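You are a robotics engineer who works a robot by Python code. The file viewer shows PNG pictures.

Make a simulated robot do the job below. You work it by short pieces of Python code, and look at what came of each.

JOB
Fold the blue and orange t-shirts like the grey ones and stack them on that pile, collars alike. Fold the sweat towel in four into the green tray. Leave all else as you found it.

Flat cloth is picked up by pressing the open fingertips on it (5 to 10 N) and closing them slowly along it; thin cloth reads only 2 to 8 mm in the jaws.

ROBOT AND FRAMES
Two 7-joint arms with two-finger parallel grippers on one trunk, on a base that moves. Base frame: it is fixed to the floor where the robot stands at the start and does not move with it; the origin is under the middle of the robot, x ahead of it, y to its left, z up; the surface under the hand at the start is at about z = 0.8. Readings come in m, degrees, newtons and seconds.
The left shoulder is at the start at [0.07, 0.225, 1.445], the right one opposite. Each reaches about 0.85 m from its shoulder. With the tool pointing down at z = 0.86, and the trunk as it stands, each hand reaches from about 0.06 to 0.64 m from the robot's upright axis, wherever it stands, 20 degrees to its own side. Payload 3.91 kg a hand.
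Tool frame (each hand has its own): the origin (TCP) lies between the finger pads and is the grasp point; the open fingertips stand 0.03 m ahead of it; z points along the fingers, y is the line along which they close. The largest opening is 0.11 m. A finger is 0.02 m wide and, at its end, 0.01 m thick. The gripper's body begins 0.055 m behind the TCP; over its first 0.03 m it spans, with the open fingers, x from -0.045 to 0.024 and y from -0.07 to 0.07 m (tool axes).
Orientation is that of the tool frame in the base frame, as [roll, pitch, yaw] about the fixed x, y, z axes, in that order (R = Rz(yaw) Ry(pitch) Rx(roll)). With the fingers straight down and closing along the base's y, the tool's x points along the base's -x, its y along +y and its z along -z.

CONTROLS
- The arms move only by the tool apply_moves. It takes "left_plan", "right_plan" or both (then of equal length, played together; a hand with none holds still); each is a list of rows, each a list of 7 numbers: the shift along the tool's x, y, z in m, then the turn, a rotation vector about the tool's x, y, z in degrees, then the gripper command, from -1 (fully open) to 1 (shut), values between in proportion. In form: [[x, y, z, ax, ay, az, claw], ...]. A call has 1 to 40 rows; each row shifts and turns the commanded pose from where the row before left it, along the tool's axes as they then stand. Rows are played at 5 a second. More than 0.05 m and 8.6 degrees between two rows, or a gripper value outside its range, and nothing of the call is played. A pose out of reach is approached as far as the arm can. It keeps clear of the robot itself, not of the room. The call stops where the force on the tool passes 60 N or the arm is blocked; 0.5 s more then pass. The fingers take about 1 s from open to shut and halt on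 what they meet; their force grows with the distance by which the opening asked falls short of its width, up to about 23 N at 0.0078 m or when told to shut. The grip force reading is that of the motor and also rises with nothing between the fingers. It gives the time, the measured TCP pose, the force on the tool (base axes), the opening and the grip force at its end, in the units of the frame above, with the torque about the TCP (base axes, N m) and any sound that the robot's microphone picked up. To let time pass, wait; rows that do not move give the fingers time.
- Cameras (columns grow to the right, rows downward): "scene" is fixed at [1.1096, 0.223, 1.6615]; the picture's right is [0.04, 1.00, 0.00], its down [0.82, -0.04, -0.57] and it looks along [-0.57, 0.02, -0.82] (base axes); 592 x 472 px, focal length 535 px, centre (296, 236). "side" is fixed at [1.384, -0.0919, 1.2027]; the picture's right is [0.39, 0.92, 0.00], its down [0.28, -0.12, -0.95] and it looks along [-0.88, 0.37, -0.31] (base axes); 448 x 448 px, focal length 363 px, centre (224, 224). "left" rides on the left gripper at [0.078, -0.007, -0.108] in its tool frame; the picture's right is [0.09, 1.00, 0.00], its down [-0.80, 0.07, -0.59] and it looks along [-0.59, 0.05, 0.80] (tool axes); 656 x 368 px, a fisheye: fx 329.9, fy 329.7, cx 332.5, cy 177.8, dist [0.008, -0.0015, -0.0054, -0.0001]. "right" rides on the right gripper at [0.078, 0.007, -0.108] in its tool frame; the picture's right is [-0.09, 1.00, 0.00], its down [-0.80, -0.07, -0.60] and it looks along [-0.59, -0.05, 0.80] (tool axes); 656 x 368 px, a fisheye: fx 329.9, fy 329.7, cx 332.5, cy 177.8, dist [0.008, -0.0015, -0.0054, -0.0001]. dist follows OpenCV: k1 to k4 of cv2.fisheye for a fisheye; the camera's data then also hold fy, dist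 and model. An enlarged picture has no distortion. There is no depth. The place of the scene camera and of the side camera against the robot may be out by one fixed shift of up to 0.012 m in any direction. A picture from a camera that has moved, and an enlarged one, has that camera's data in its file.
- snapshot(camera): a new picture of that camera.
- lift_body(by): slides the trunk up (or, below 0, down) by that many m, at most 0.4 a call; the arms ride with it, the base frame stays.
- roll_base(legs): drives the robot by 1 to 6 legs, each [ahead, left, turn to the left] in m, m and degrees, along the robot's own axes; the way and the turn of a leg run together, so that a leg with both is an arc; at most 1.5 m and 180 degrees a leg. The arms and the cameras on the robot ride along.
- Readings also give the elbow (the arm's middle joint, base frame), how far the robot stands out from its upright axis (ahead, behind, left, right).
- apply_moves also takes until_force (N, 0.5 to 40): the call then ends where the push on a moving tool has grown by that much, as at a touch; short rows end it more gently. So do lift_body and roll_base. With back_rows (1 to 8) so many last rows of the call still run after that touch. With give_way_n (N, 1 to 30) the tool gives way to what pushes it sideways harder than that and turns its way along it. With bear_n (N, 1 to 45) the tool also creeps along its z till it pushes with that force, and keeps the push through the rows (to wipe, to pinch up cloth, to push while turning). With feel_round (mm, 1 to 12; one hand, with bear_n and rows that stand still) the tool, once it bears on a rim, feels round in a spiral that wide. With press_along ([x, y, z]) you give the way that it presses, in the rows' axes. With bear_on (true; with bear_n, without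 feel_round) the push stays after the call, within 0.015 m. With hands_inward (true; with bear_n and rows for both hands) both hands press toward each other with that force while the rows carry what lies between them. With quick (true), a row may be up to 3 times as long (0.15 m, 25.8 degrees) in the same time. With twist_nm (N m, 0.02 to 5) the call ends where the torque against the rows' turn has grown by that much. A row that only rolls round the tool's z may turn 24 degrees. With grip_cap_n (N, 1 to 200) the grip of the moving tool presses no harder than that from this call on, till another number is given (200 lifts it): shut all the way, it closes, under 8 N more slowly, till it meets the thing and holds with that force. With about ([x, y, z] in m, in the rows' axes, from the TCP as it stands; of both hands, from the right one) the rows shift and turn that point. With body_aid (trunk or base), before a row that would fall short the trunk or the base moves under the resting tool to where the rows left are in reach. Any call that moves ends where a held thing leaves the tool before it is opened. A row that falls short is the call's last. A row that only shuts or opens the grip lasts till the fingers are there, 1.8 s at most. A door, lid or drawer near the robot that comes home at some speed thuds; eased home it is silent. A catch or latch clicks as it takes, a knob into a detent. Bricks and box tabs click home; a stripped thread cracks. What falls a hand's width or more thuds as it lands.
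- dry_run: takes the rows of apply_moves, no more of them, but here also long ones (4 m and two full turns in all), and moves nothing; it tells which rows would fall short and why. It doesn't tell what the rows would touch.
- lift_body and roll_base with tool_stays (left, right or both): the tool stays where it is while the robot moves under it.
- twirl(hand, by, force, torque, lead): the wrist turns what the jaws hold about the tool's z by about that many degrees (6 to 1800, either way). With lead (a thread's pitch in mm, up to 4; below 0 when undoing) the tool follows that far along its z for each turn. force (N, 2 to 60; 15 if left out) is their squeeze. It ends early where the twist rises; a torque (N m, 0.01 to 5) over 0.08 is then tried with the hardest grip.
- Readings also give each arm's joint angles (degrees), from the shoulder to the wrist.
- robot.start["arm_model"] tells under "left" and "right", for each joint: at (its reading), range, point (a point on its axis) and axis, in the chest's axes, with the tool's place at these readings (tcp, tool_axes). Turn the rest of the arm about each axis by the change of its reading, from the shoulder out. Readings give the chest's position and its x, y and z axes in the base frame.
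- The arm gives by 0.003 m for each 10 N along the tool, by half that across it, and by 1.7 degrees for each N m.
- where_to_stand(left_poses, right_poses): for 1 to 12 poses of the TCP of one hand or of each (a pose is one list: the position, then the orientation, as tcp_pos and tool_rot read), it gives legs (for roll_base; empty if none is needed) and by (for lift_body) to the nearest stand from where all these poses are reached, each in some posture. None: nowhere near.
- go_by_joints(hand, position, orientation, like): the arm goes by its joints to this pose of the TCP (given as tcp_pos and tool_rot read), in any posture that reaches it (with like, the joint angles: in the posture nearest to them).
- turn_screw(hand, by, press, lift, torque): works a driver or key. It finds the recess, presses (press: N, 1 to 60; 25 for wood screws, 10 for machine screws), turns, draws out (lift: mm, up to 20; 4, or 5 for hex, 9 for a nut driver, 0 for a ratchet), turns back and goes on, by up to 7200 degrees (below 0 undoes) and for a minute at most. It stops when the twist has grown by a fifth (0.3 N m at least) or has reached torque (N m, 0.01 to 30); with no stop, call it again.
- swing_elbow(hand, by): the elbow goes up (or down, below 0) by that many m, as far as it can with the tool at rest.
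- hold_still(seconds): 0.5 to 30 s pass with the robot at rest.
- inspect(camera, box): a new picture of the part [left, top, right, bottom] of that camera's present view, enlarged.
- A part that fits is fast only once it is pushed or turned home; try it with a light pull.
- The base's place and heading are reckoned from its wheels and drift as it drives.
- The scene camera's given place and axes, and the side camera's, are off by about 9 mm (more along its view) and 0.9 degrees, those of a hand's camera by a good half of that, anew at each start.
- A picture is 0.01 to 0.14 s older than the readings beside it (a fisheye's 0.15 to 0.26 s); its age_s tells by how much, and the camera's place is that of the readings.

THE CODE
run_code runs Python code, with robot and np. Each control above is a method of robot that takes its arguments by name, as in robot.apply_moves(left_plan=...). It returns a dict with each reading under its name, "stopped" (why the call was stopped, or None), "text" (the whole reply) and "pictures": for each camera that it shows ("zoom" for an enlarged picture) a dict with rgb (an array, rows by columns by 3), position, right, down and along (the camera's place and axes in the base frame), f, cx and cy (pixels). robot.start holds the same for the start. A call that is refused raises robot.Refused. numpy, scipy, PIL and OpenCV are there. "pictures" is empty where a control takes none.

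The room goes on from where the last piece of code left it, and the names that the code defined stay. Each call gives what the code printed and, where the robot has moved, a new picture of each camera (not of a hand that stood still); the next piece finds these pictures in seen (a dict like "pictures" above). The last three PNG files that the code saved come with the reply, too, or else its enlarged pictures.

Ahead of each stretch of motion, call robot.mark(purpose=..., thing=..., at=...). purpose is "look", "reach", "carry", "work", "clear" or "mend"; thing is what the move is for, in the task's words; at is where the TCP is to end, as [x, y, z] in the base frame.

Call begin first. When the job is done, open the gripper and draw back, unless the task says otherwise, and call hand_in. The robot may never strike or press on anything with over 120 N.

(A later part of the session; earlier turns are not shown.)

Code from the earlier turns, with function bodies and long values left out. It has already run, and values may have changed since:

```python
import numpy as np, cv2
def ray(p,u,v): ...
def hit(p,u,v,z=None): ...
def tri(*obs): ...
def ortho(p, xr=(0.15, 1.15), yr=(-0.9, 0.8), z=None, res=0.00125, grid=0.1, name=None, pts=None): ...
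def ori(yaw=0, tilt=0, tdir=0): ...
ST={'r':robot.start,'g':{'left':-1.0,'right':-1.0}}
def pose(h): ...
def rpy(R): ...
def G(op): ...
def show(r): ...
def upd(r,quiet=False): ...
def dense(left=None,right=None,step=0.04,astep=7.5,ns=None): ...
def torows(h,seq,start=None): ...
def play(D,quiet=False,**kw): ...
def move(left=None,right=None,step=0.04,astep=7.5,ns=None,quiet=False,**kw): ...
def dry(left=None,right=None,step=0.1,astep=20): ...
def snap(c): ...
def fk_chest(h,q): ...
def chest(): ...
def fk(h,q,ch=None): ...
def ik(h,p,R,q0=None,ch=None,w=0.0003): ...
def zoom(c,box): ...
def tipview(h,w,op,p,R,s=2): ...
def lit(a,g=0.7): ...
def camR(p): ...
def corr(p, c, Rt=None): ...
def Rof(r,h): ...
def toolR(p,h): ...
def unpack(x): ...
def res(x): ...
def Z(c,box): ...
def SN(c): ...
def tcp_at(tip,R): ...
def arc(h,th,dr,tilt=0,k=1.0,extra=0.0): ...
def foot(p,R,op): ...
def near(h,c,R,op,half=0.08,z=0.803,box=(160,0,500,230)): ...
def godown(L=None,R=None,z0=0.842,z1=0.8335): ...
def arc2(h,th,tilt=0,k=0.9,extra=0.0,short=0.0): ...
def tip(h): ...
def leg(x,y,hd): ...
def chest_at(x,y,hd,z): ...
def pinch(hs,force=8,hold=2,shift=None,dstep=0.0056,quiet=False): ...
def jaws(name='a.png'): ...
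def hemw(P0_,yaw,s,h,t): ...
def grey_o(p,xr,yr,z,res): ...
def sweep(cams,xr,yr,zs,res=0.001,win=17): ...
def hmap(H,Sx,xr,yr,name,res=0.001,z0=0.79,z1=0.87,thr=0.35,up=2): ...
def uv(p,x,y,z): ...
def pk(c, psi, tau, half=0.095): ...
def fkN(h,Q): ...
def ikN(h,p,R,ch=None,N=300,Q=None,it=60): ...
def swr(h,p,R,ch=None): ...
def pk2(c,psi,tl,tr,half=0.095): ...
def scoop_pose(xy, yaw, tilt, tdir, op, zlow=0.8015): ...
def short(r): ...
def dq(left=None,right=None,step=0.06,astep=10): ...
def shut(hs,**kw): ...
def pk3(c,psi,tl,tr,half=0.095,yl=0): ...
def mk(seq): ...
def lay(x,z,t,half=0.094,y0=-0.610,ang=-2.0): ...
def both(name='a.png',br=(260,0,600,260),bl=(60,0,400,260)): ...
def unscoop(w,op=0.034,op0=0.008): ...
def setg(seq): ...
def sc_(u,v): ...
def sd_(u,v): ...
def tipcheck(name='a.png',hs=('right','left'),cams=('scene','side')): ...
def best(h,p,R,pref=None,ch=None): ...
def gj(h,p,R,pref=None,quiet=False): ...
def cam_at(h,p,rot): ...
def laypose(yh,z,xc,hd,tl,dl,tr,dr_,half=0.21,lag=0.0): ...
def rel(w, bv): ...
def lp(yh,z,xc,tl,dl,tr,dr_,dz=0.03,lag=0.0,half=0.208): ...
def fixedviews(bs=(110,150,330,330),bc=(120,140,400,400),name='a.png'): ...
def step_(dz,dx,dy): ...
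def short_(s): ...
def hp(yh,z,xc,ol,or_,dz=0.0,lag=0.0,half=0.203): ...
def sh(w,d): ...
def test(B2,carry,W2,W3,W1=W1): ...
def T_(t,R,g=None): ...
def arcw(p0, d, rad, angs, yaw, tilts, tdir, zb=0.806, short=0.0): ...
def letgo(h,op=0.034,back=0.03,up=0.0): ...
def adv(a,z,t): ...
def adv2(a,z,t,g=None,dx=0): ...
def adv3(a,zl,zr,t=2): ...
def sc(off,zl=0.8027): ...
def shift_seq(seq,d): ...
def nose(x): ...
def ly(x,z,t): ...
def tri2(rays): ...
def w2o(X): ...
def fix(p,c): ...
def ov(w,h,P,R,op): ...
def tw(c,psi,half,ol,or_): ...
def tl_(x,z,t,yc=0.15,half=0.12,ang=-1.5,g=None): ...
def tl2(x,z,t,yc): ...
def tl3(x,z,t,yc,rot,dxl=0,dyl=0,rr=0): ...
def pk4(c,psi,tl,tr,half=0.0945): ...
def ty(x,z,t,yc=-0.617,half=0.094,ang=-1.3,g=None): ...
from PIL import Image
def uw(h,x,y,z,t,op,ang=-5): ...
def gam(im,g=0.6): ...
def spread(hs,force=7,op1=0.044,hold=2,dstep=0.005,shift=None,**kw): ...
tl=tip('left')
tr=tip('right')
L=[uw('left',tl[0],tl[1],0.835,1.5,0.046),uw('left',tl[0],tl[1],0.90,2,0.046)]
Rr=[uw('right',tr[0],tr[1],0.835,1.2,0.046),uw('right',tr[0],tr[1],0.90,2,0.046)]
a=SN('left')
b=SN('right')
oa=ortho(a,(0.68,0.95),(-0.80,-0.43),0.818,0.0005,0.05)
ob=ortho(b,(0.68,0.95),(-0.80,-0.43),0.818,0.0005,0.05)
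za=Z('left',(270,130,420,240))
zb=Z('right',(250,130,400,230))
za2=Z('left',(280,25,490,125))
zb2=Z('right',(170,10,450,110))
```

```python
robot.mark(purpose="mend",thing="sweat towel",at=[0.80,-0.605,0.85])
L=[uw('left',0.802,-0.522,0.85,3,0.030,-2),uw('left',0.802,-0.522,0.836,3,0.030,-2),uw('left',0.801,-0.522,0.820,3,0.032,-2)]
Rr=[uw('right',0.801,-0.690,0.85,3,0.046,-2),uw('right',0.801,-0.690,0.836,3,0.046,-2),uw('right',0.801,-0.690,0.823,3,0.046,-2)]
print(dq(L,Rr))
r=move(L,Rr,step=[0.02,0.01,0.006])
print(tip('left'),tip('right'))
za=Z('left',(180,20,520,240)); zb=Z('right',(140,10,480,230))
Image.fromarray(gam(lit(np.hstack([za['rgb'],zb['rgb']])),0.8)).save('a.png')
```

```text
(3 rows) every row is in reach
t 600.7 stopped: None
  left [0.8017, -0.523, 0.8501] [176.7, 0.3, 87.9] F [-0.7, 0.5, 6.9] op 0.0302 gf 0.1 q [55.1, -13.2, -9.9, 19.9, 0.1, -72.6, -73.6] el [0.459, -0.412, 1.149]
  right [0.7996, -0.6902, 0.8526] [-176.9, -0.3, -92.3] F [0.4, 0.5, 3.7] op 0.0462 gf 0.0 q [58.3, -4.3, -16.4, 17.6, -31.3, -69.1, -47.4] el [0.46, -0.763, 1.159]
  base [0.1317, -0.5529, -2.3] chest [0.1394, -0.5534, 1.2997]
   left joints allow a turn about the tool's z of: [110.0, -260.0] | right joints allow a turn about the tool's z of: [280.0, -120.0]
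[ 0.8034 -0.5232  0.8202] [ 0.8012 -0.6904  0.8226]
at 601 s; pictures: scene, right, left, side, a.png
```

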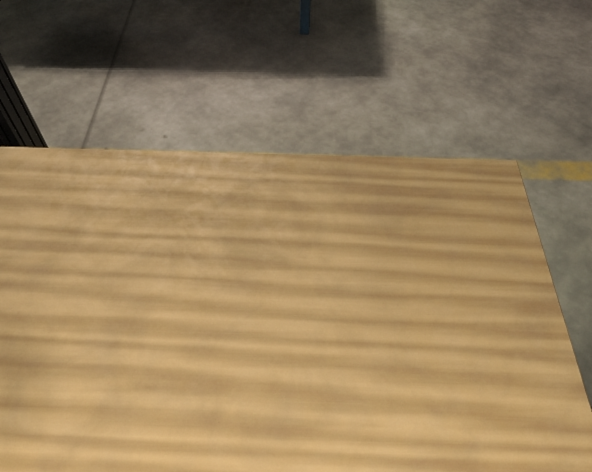

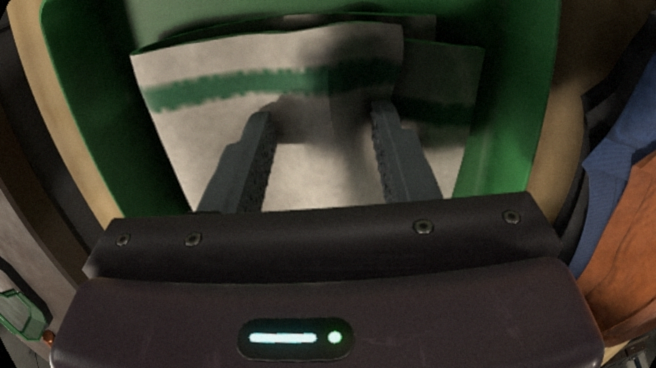

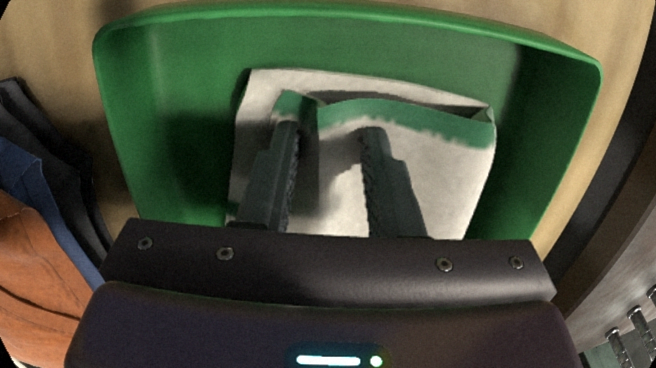

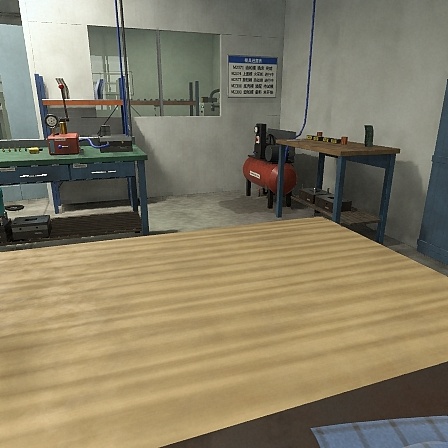

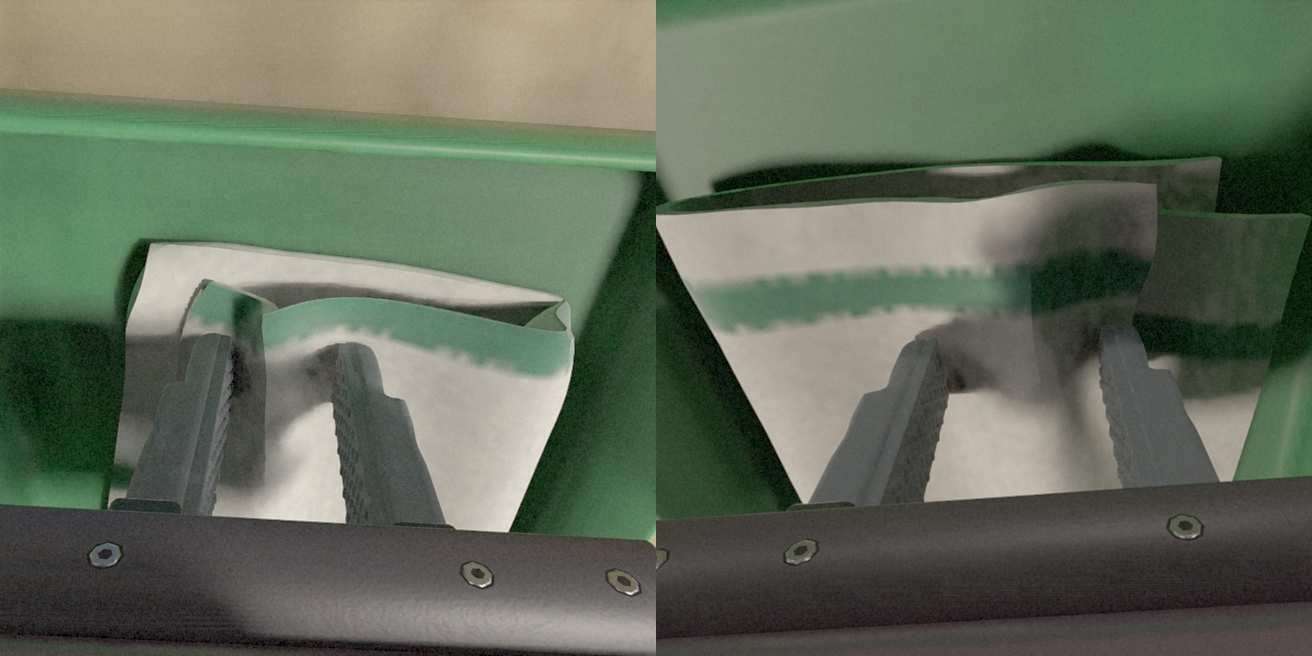

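```python
def spread2(h,op0,op1,force=9,hold=3,dstep=0.004,shift=(0,0,0),**kw):
    n=max(1,int(round((op1-op0)/dstep))); R=pose(h)[1]
    rows=[[0,0,0,0,0,0,G(op0)] for _ in range(hold)]+[[0,0,0,0,0,0,G(op0+(op1-op0)*(k+1)/n)] for k in range(n)]+[[0,0,0,0,0,0,G(op1)] for _ in range(2)]
    d=R.T@np.asarray(shift,float)/n
    for k in range(n): rows[hold+k+1][:2]=[float(d[0]),float(d[1])]
    rows[hold][0]=1e-4
    r=robot.apply_moves(**{h+'_plan':rows},bear_n=force,**kw)
    ST['g'][h]=G(op1)
    return upd(r,False)
r=spread2('left',0.030,0.046,force=9,hold=2,shift=(-0.010,0,0),bear_on=True)
print(tip('left'))
za=Z('left',(180,20,520,240))
Rr=[]
ops=[0.040,0.034,0.028,0.022,0.016,0.010,0.0,0.0,0.0]
xs=[0.801,0.798,0.795,0.792,0.789,0.786,0.783,0.782,0.782]
for op,x in zip(ops,xs): Rr.append(uw('right',x,-0.690,0.8235,3,op,-2))
r=move(None,Rr,step=0.01)
print(tip('right'))
zb=Z('right',(140,10,480,230))
Image.fromarray(gam(lit(np.hstack([za['rgb'],zb['rgb']])),0.8)).save('a.png')
```

```text
t 607.3 stopped: None
  left [0.7933, -0.523, 0.8471] [176.1, 0.4, 88.2] F [2.2, -0.7, 8.4] op 0.0454 gf 0.1 q [49.3, -12.4, -11.4, 29.1, 0.5, -75.5, -73.3] el [0.444, -0.408, 1.124]
  right [0.7994, -0.6906, 0.8525] [-176.9, -0.3, -92.3] F [0.0, 0.2, 3.4] op 0.0462 gf 0.1 q [58.3, -4.2, -16.4, 17.6, -31.3, -69.2, -47.4] el [0.46, -0.763, 1.159]
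  base [0.1318, -0.5529, -2.3] chest [0.1395, -0.5536, 1.2997]
   left joints allow a turn about the tool's z of: [130.0, -60.0]
[ 0.7953 -0.5233  0.8172]
t 609.4 stopped: None
  left [0.7927, -0.523, 0.8468] [176.2, 0.4, 88.1] F [1.0, -1.1, 9.1] op 0.0451 gf 0.2 q [49.3, -12.4, -11.3, 29.1, 0.4, -75.5, -73.3] el [0.444, -0.408, 1.124]
  right [0.7788, -0.6901, 0.855] [-176.7, 0.3, -92.1] F [1.9, 2.1, 2.5] op 0.0111 gf 23.0 q [50.3, -1.4, -15.3, 32.5, -42.1, -74.4, -37.5] el [0.438, -0.777, 1.123]
  base [0.1318, -0.5529, -2.3] chest [0.1392, -0.5534, 1.2997]
   right joints allow a turn about the tool's z of: [310.0, -150.0]
[ 0.7805 -0.69    0.8251]
at 609 s; pictures: scene, right, left, side, a.png
```

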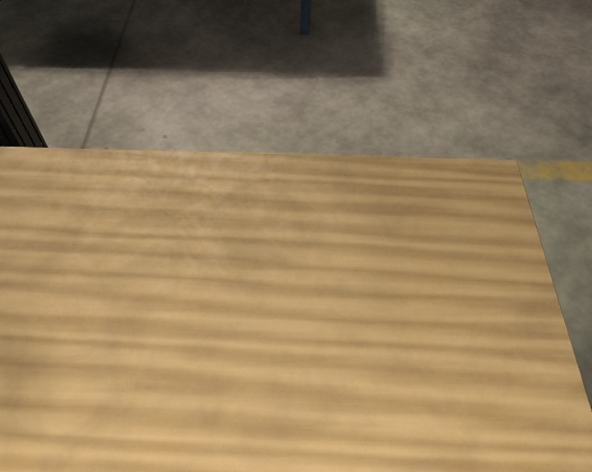

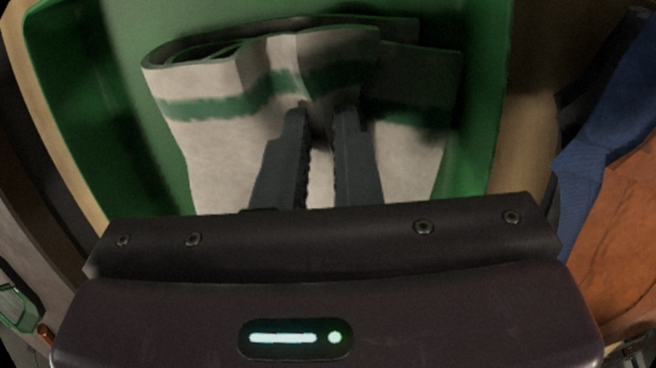

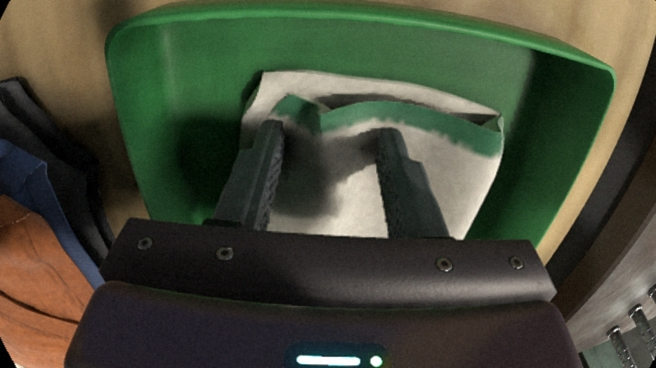

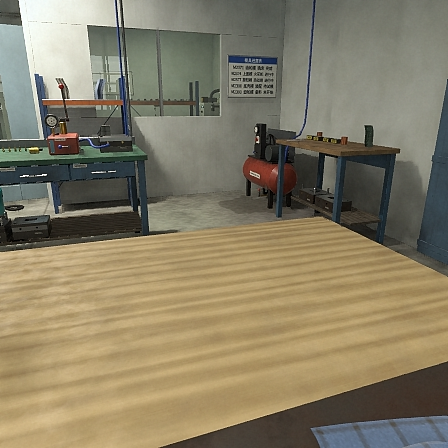

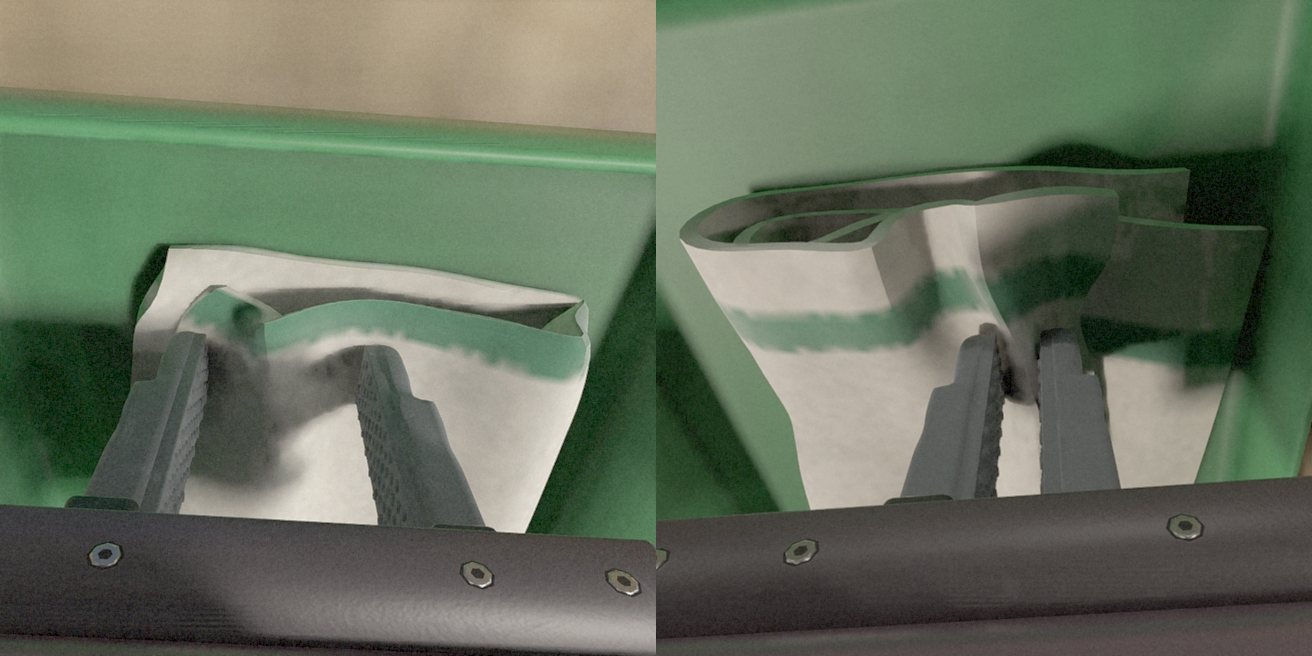

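```python
for nm,p,u,v,z in (('R top corner',zb,1118-656,192,0.818),('R lowest',zb,1188-656,170,0.807),('R second',zb,1268-656,229,0.811),('R second mid',zb,1232-656,380,0.811),('R second mid2',zb,1197-656,480,0.811),('R bend',zb,682-656,238,0.83),('R bend mid',zb,790-656,410,0.83),('R bend mid2',zb,806-656,505,0.83),('flap edge',zb,1105-656,400,0.818),('flap edge',zb,1118-656,485,0.818)):
    print(nm,np.round(hit(p,u,v,z),4))
z1=Z('right',(130,0,480,215)); z2=Z('right',(260,60,420,215)); z3=Z('left',(200,40,530,240))
Image.fromarray(gam(lit(z1['rgb']),0.55)).resize((984,984),Image.BICUBIC).save('a.png')
Image.fromarray(gam(lit(np.hstack([z2['rgb'],z3['rgb']])),0.6)).save('b.png')
```

```text
R top corner [ 0.7488 -0.7316  0.818 ]
R lowest [ 0.7295 -0.7326  0.807 ]
R second [ 0.708  -0.7162  0.811 ]
R second mid [ 0.713  -0.6689  0.811 ]
R second mid2 [ 0.7217 -0.6257  0.811 ]
R bend [ 0.8612 -0.7358  0.83  ]
R bend mid [ 0.8549 -0.682   0.83  ]
R bend mid2 [ 0.8665 -0.641   0.83  ]
flap edge [ 0.755  -0.6692  0.818 ]
flap edge [ 0.7519 -0.6316  0.818 ]
at 609 s; pictures: a.png, b.png
```

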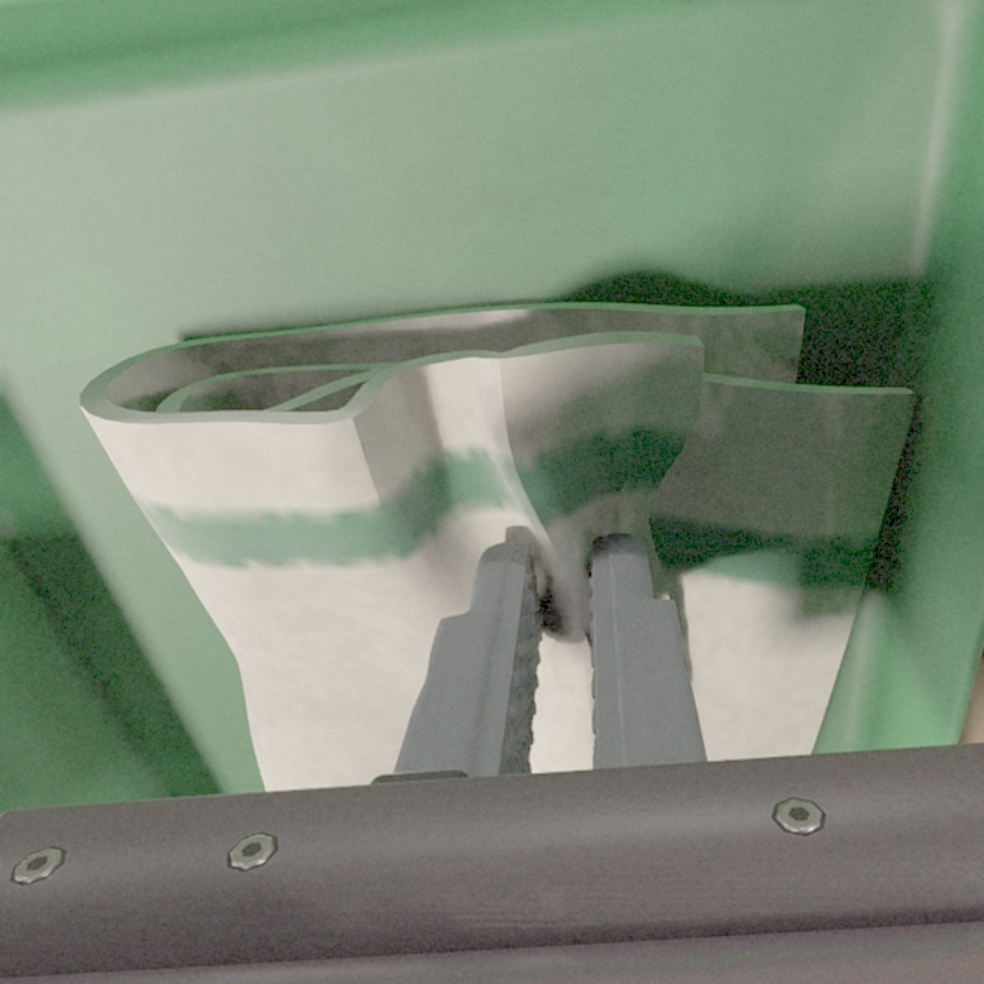

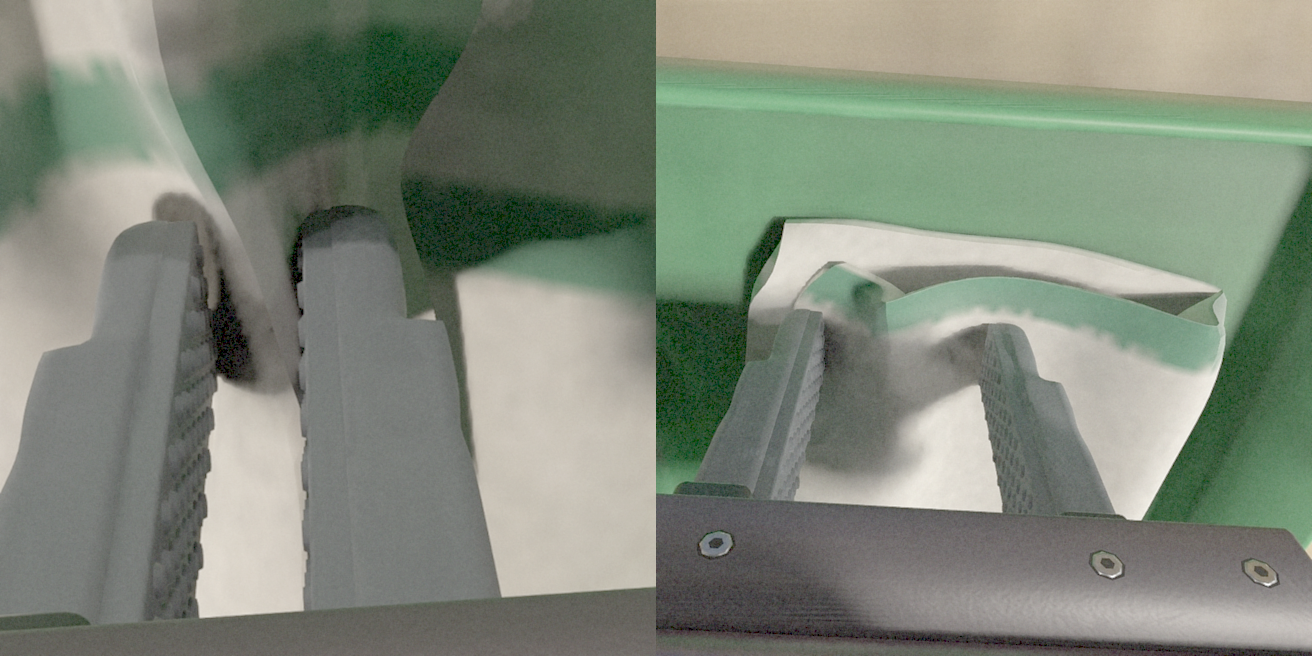

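```python
Rr=[uw('right',0.783,-0.690,0.8225,1,0.0,-2),uw('right',0.790,-0.690,0.8215,-1,0.0,-2)]
print(dq(None,Rr))
r=move(None,Rr,step=0.005,astep=2,quiet=True)
R=pose('right')[1]
def sh(dx): d=R.T@np.array([dx,0,0]); return [float(d[0]),float(d[1]),0,0,0,0]
rows=[sh(1e-4)+[G(0.016)],sh(-0.002)+[G(0.016)]]+[sh(0)+[G(0.016)] for _ in range(3)]
for op in (0.020,0.024,0.028,0.032,0.036,0.040,0.044):
    rows.append(sh(-0.002 if op>0.021 else 0)+[G(op)])
rows+=[sh(-0.002)+[G(0.044)],sh(0)+[G(0.044)]]
r=robot.apply_moves(right_plan=rows,bear_n=8); ST['g']['right']=G(0.044); upd(r,False)
print(tip('right'))
zb=Z('right',(130,0,480,215))
Image.fromarray(gam(lit(zb['rgb']),0.6)).resize((984,984),Image.BICUBIC).save('a.png')
```

```text
(2 rows) every row is in reach
t 618.5 stopped: None
  left [0.7919, -0.5227, 0.8468] [176.3, 0.4, 88.2] F [-0.2, 0.5, 8.5] op 0.0451 gf 0.0 q [49.4, -12.4, -11.3, 29.0, 0.5, -75.6, -73.3] el [0.444, -0.408, 1.124]
  right [0.7772, -0.6897, 0.8486] [179.3, -0.1, -91.5] F [4.2, 0.6, 7.7] op 0.0443 gf 1.1 q [57.5, -3.4, -15.9, 18.5, -39.8, -71.8, -40.9] el [0.458, -0.767, 1.155]
  base [0.1318, -0.5529, -2.3] chest [0.1384, -0.5534, 1.2995]
   right joints allow a turn about the tool's z of: [290.0, -130.0]
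[ 0.7768 -0.6897  0.8186]
at 618 s; pictures: scene, right, side, a.png
```

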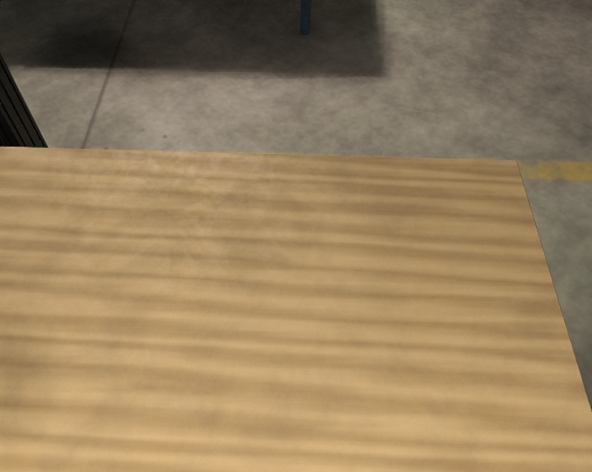

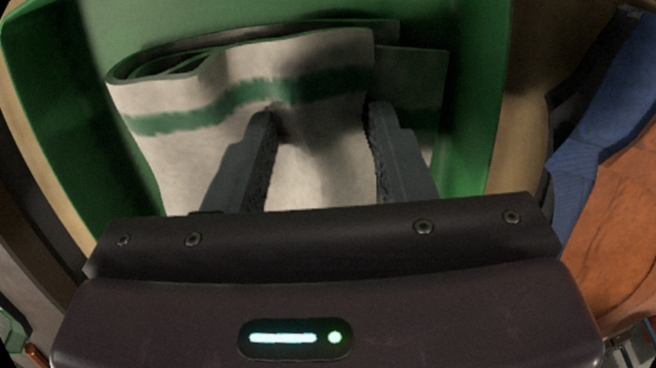

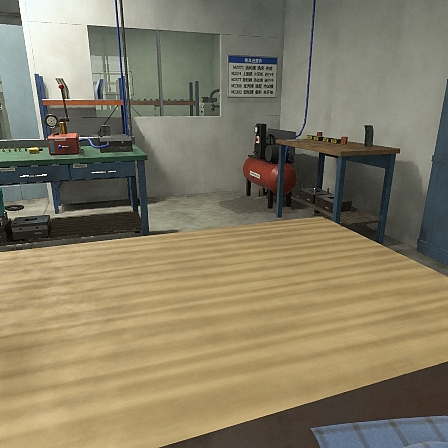

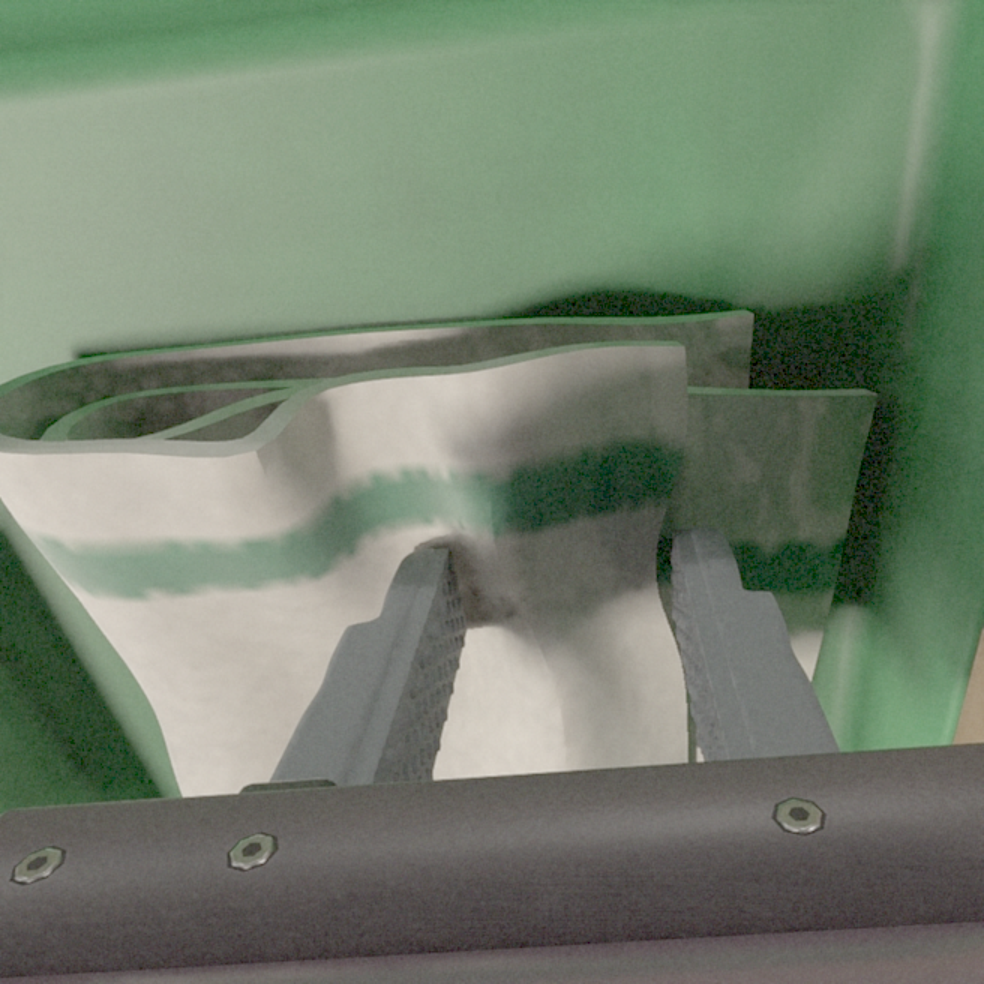

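```python
robot.mark(purpose="clear",thing="sweat towel",at=[0.79,-0.615,0.93])
tl=tip('left');tr=tip('right')
L=[uw('left',tl[0],tl[1],0.84,3,0.046,-2),uw('left',0.795,tl[1],0.90,3,0.046,-2)]
Rr=[uw('right',tr[0],tr[1],0.84,0,0.044,-2),uw('right',0.79,-0.705,0.90,2,0.046,-2)]
r=move(L,Rr,step=[0.012,0.025])
a=SN('left');b=SN('right')
za=Z('left',(200,0,500,200)); zb=Z('right',(150,0,450,200))
Image.fromarray(gam(lit(np.hstack([za['rgb'],zb['rgb']])),0.8)).save('a.png')
oa=ortho(a,(0.68,0.95),(-0.80,-0.43),0.818,0.0005,0.05); ob=ortho(b,(0.68,0.95),(-0.80,-0.43),0.818,0.0005,0.05)
Image.fromarray(gam(lit(np.vstack([oa,ob])),0.8)).save('b.png')
```

```text
t 620.8 stopped: None
  left [0.7915, -0.5225, 0.9259] [177.4, -0.1, 88.2] F [0.1, 0.6, 0.1] op 0.0458 gf 0.1 q [46.7, -11.7, -12.0, 46.4, -0.5, -91.4, -72.4] el [0.436, -0.404, 1.113]
  right [0.7884, -0.7044, 0.927] [-178.7, -0.1, -92.0] F [-0.3, 0.5, 0.4] op 0.0468 gf 0.0 q [56.9, -1.6, -6.7, 32.0, -57.9, -84.7, -27.3] el [0.457, -0.78, 1.153]
  base [0.1318, -0.5529, -2.3] chest [0.1405, -0.5535, 1.2994]
   left joints allow a turn about the tool's z of: [150.0, -80.0] | right joints allow a turn about the tool's z of: [320.0, -160.0]
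at 621 s; pictures: scene, right, left, side, a.png, b.png
```

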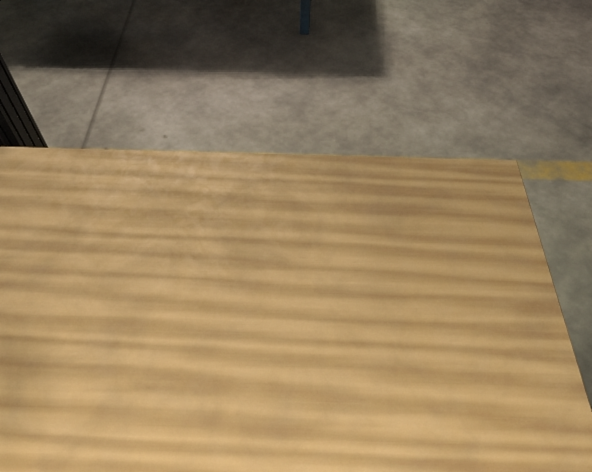

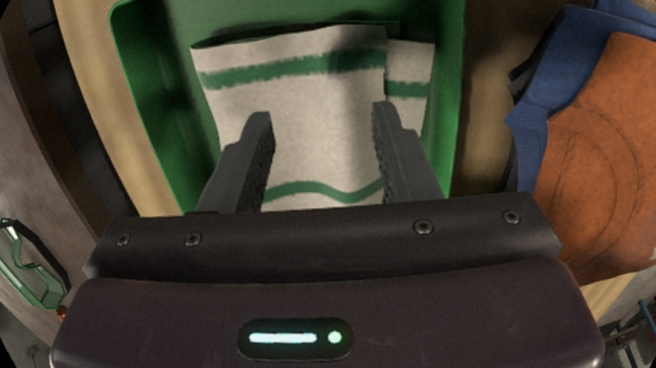

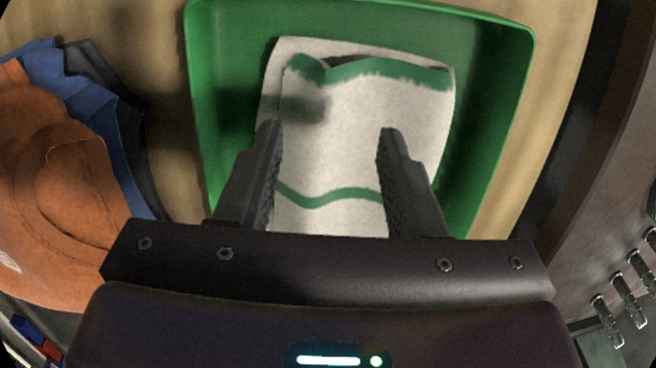

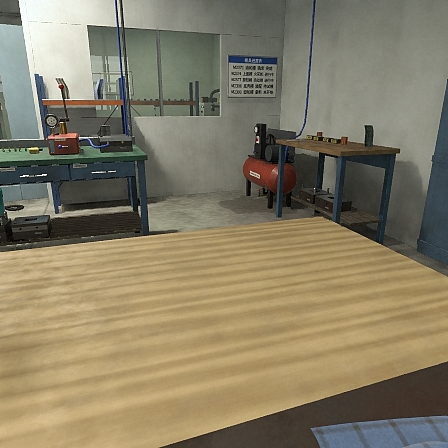

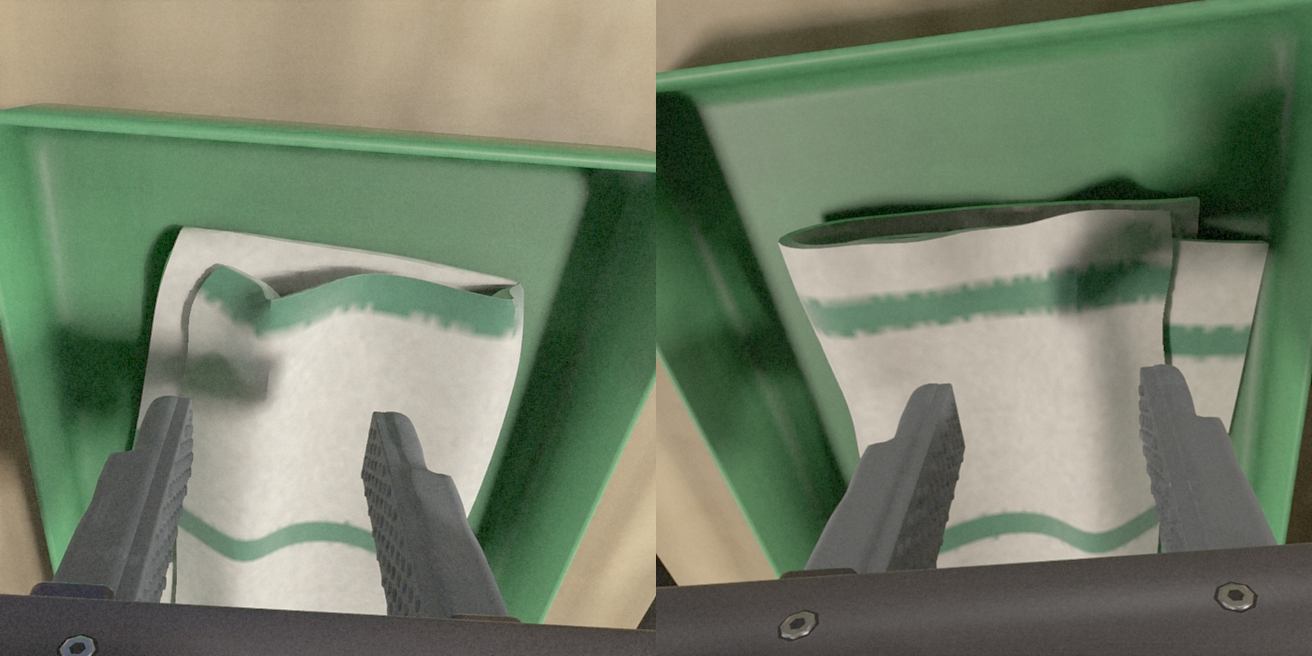

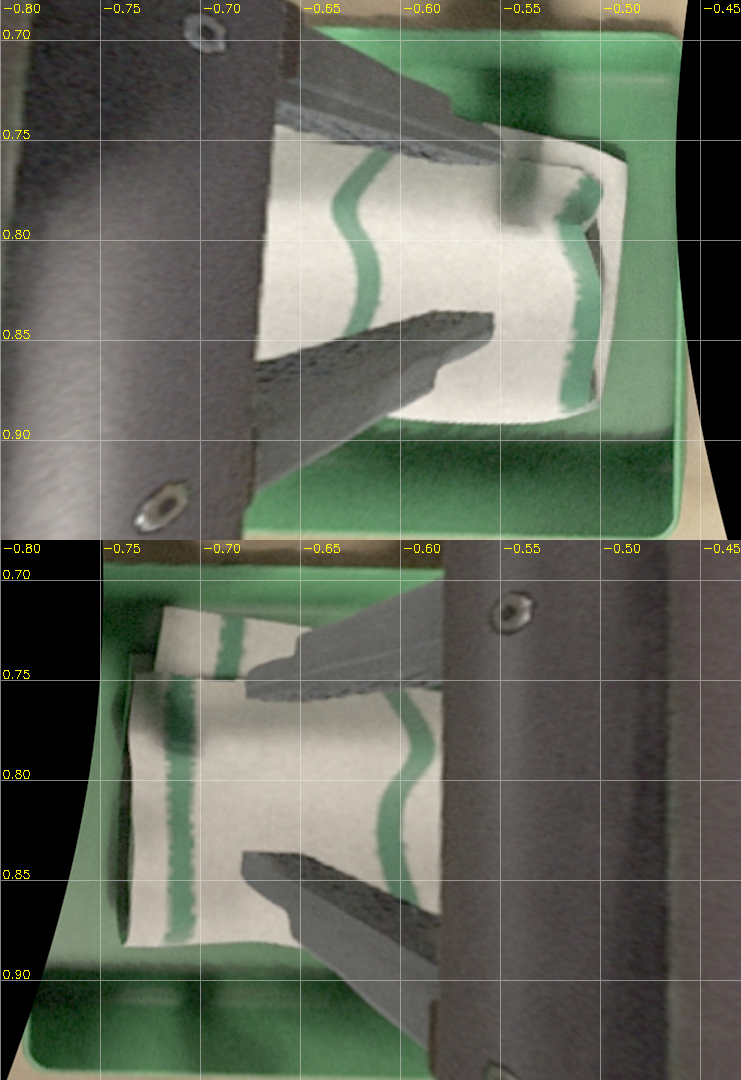

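```python
for nm,l,r_ in (('ridge',(240,552),(1092-656,543)),('trough',(330,531),(1020-656,523)),('edge',(185,518),(1156-656,517))):
    print(nm,tri((za,*l),(zb,*r_)))
for nm,p,u,v,z in (('L flap corner',za,218,264,0.818),('L low corner',za,182,227,0.811),('R top corner',zb,1169-656,213,0.818),('R lowest',zb,1197-656,198,0.807),('R second',zb,1268-656,243,0.811),('R bend',zb,779-656,242,0.825),('L bend',za,520,285,0.82)):
    print(nm,np.round(hit(p,u,v,z),4))
```

```text
ridge (array([ 0.7839, -0.6089,  0.8415]), [0.001239961121846637, 0.0012399611218466451])
trough (array([ 0.8207, -0.6098,  0.8247]), [0.0024995362091186787, 0.002499536209118836])
edge (array([ 0.7569, -0.6055,  0.8225]), [0.0011167870760823938, 0.0011167870760824337])
L flap corner [ 0.7739 -0.4979  0.818 ]
L low corner [ 0.7614 -0.4879  0.811 ]
R top corner [ 0.7468 -0.7314  0.818 ]
R lowest [ 0.7358 -0.7328  0.807 ]
R second [ 0.7113 -0.716   0.811 ]
R bend [ 0.8788 -0.7395  0.825 ]
L bend [ 0.8819 -0.5005  0.82  ]
at 621 s; pictures: none, as the robot has not moved
```

```python
robot.mark(purpose="work",thing="sweat towel",at=[0.785,-0.612,0.85])
L=[uw('left',0.74,-0.44,0.97,3,0.07,-2),uw('left',0.67,-0.41,1.02,2,0.09,-2),uw('left',0.64,-0.40,1.04,1,0.10,-2),uw('left',0.62,-0.395,1.05,0,0.11,-2)]
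Rr=[uw('right',0.787,-0.645,0.885,1.5,0.032,-2),uw('right',0.787,-0.615,0.858,1,0.026,-2),uw('right',0.787,-0.612,0.838,1,0.026,-2),uw('right',0.786,-0.612,0.822,1,0.028,-2)]
print(dq(L,Rr))
r=move(L,Rr,step=[0.035,0.03,0.014,0.008],quiet=True)
print(tip('right'),r['right_contact_force'])
r=spread2('right',0.028,0.048,force=8,hold=2,shift=(-0.008,0,0))
print(tip('right'))
zb=Z('right',(130,0,480,215))
Image.fromarray(gam(lit(zb['rgb']),0.7)).save('a.png')
```

```text
(7 rows) left hand would fall short: row 4, 5, 6, 7 (row 4: joint 6 at its end (1 is at the shoulder); short by 0.016 m and 0.0 degrees; another posture of the arm reaches the last pose; with body_aid the robot looks for a place from which the rows are in reach)
[ 0.7876 -0.6309  0.8715] [-0.3, 1.2, 0.4]
t 625.2 stopped: None
  left [0.7163, -0.4297, 1.0152] [177.3, 0.2, 87.8] F [0.2, 0.4, 1.0] op 0.0796 gf 0.0 q [30.9, -5.8, -5.9, 87.1, -5.0, -115.6, -77.5] el [0.381, -0.37, 1.054]
  right [0.7785, -0.6316, 0.8855] [-178.8, 0.1, -92.2] F [0.6, 0.5, 3.3] op 0.0483 gf 0.0 q [56.8, -7.4, -16.3, 25.5, -45.1, -76.8, -30.3] el [0.455, -0.746, 1.153]
  base [0.1317, -0.5529, -2.3] chest [0.1399, -0.5527, 1.2994]
   right joints allow a turn about the tool's z of: [160.0, -150.0]
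[ 0.7791 -0.6316  0.8555]
at 625 s; pictures: scene, right, left, side, a.png
```

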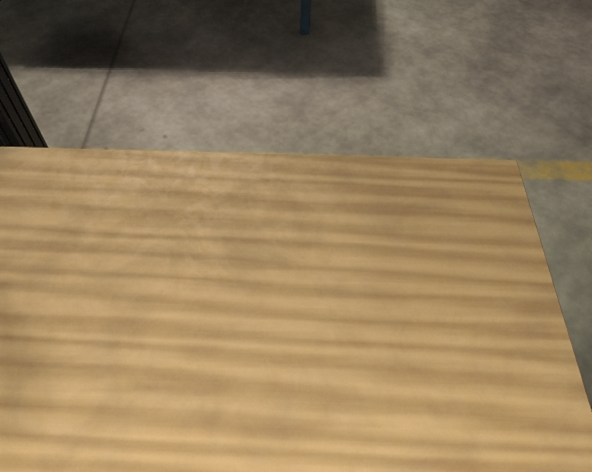

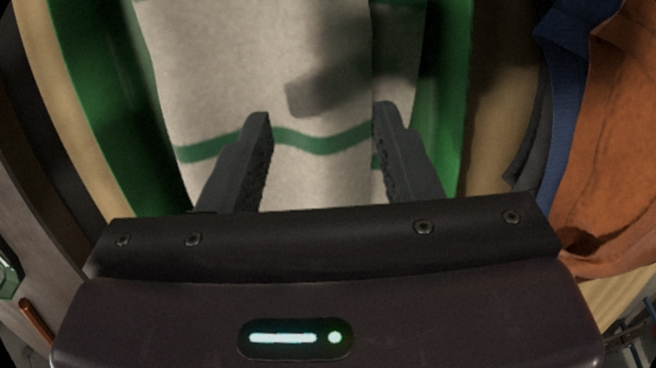

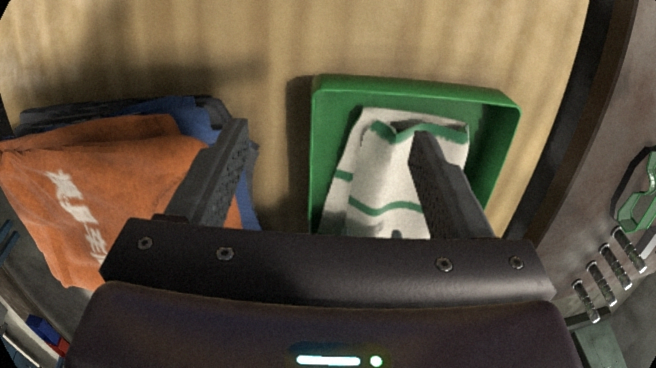

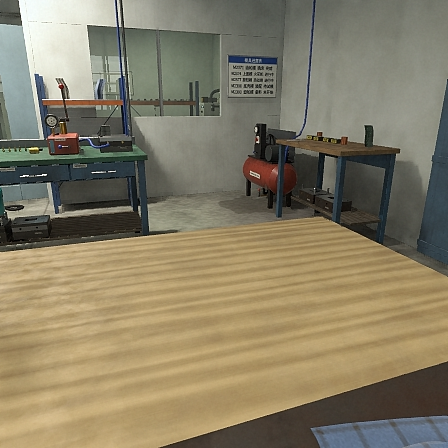

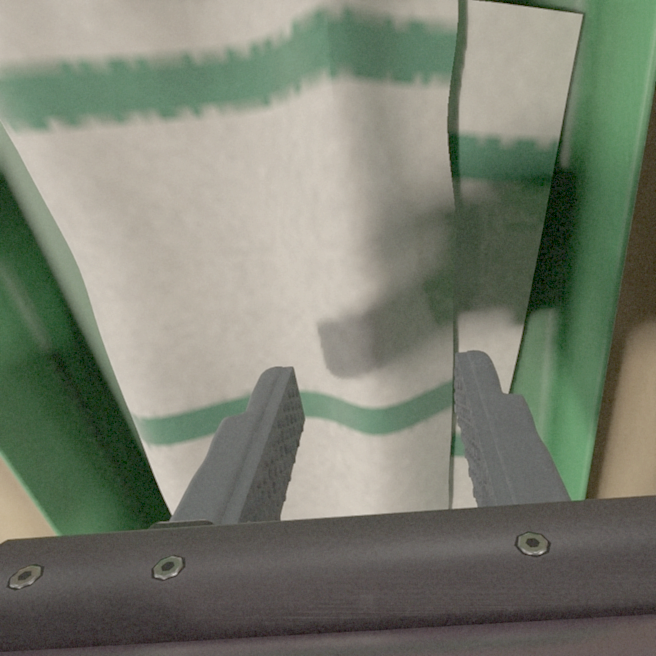

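```python
robot.mark(purpose="work",thing="sweat towel",at=[0.785,-0.615,0.85])
Rr=[uw('right',0.785,-0.620,0.850,1,0.027,-2),uw('right',0.786,-0.615,0.838,1,0.027,-2),uw('right',0.786,-0.615,0.822,1,0.027,-2)]
s=dq(None,Rr); print(s)
assert 'every row' in s
r=move(None,Rr,step=[0.006,0.007,0.008],quiet=True)
print(tip('right'),r['right_contact_force'],r['stopped'])
assert tip('right')[2]<0.826
r=spread2('right',0.027,0.047,force=8,hold=2,shift=(-0.008,0,0))
print(tip('right'))
zb=Z('right',(130,0,480,215))
Image.fromarray(gam(lit(zb['rgb']),0.7)).save('a.png')
```

```text
(3 rows) every row is in reach
[ 0.7881 -0.6145  0.8218] [0.1, 0.7, 4.7] None
t 629.2 stopped: None
  left [0.7161, -0.4295, 1.0154] [177.3, 0.2, 87.8] F [0.0, 0.5, 1.0] op 0.0796 gf 0.0 q [31.0, -5.8, -5.8, 87.1, -5.0, -115.6, -77.5] el [0.381, -0.37, 1.054]
  right [0.7807, -0.6133, 0.8486] [-178.5, -0.4, -92.0] F [2.7, 2.4, 7.5] op 0.047 gf 0.6 q [58.7, -11.9, -18.0, 14.6, -25.5, -70.3, -46.4] el [0.457, -0.722, 1.164]
  base [0.1318, -0.5529, -2.3] chest [0.1393, -0.5525, 1.299]
   right joints allow a turn about the tool's z of: [100.0, -120.0]
[ 0.7815 -0.6135  0.8186]
at 629 s; pictures: scene, right, side, a.png
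```

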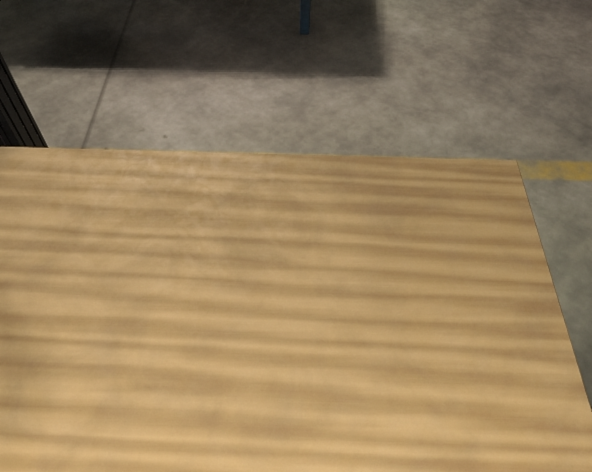

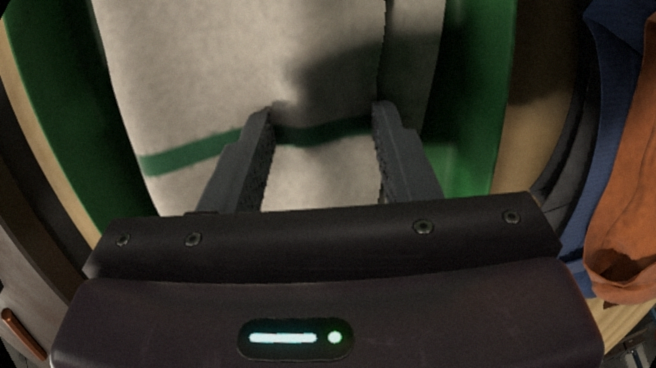

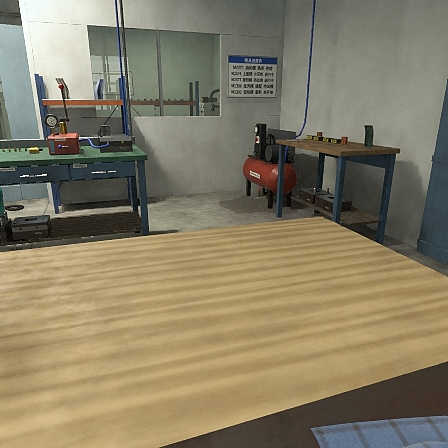

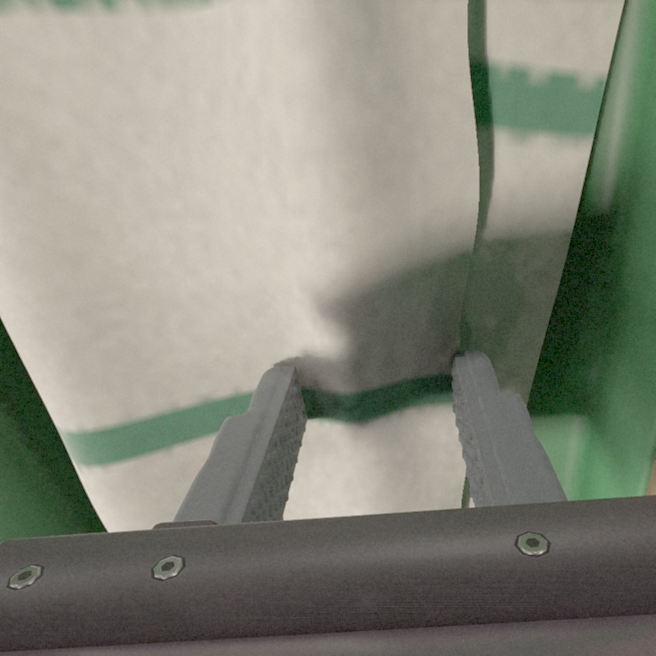

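```python
tr=tip('right')
Rr=[uw('right',tr[0],tr[1],0.85,1.5,0.048,-2),uw('right',0.775,-0.66,0.92,3,0.065,-2),uw('right',0.735,-0.77,0.99,5,0.09,-2)]
s=dq(None,Rr); print(s)
assert 'every row' in s
robot.mark(purpose="clear",thing="sweat towel",at=[0.732,-0.77,1.02])
r=move(None,Rr,step=[0.016,0.03,0.035])
a=SN('left');b=SN('right')
Image.fromarray(gam(lit(np.vstack([a['rgb'],b['rgb']])),0.8)).resize((1180,1324),Image.BICUBIC).save('c.png')
za=Z('left',(300,60,530,240)); zb=Z('right',(110,20,350,220))
Image.fromarray(gam(lit(np.hstack([za['rgb'],zb['rgb']])),0.8)).save('a.png')
```

```text
(6 rows) every row is in reach
t 632.1 stopped: None
  left [0.7163, -0.4301, 1.0152] [177.3, 0.2, 87.8] F [0.7, 1.0, -0.1] op 0.0796 gf 0.1 q [31.0, -5.8, -5.8, 87.0, -5.0, -115.6, -77.5] el [0.381, -0.37, 1.054]
  right [0.7305, -0.772, 1.0177] [-175.6, 0.1, -92.0] F [0.6, 0.8, -0.5] op 0.0903 gf 0.0 q [38.0, -10.8, 15.5, 78.7, -42.7, -115.7, -57.9] el [0.394, -0.737, 1.078]
  base [0.1317, -0.5529, -2.3] chest [0.1395, -0.5531, 1.299]
   right joints allow a turn about the tool's z of: [30.0, -110.0]
at 632 s; pictures: scene, right, side, c.png, a.png
```

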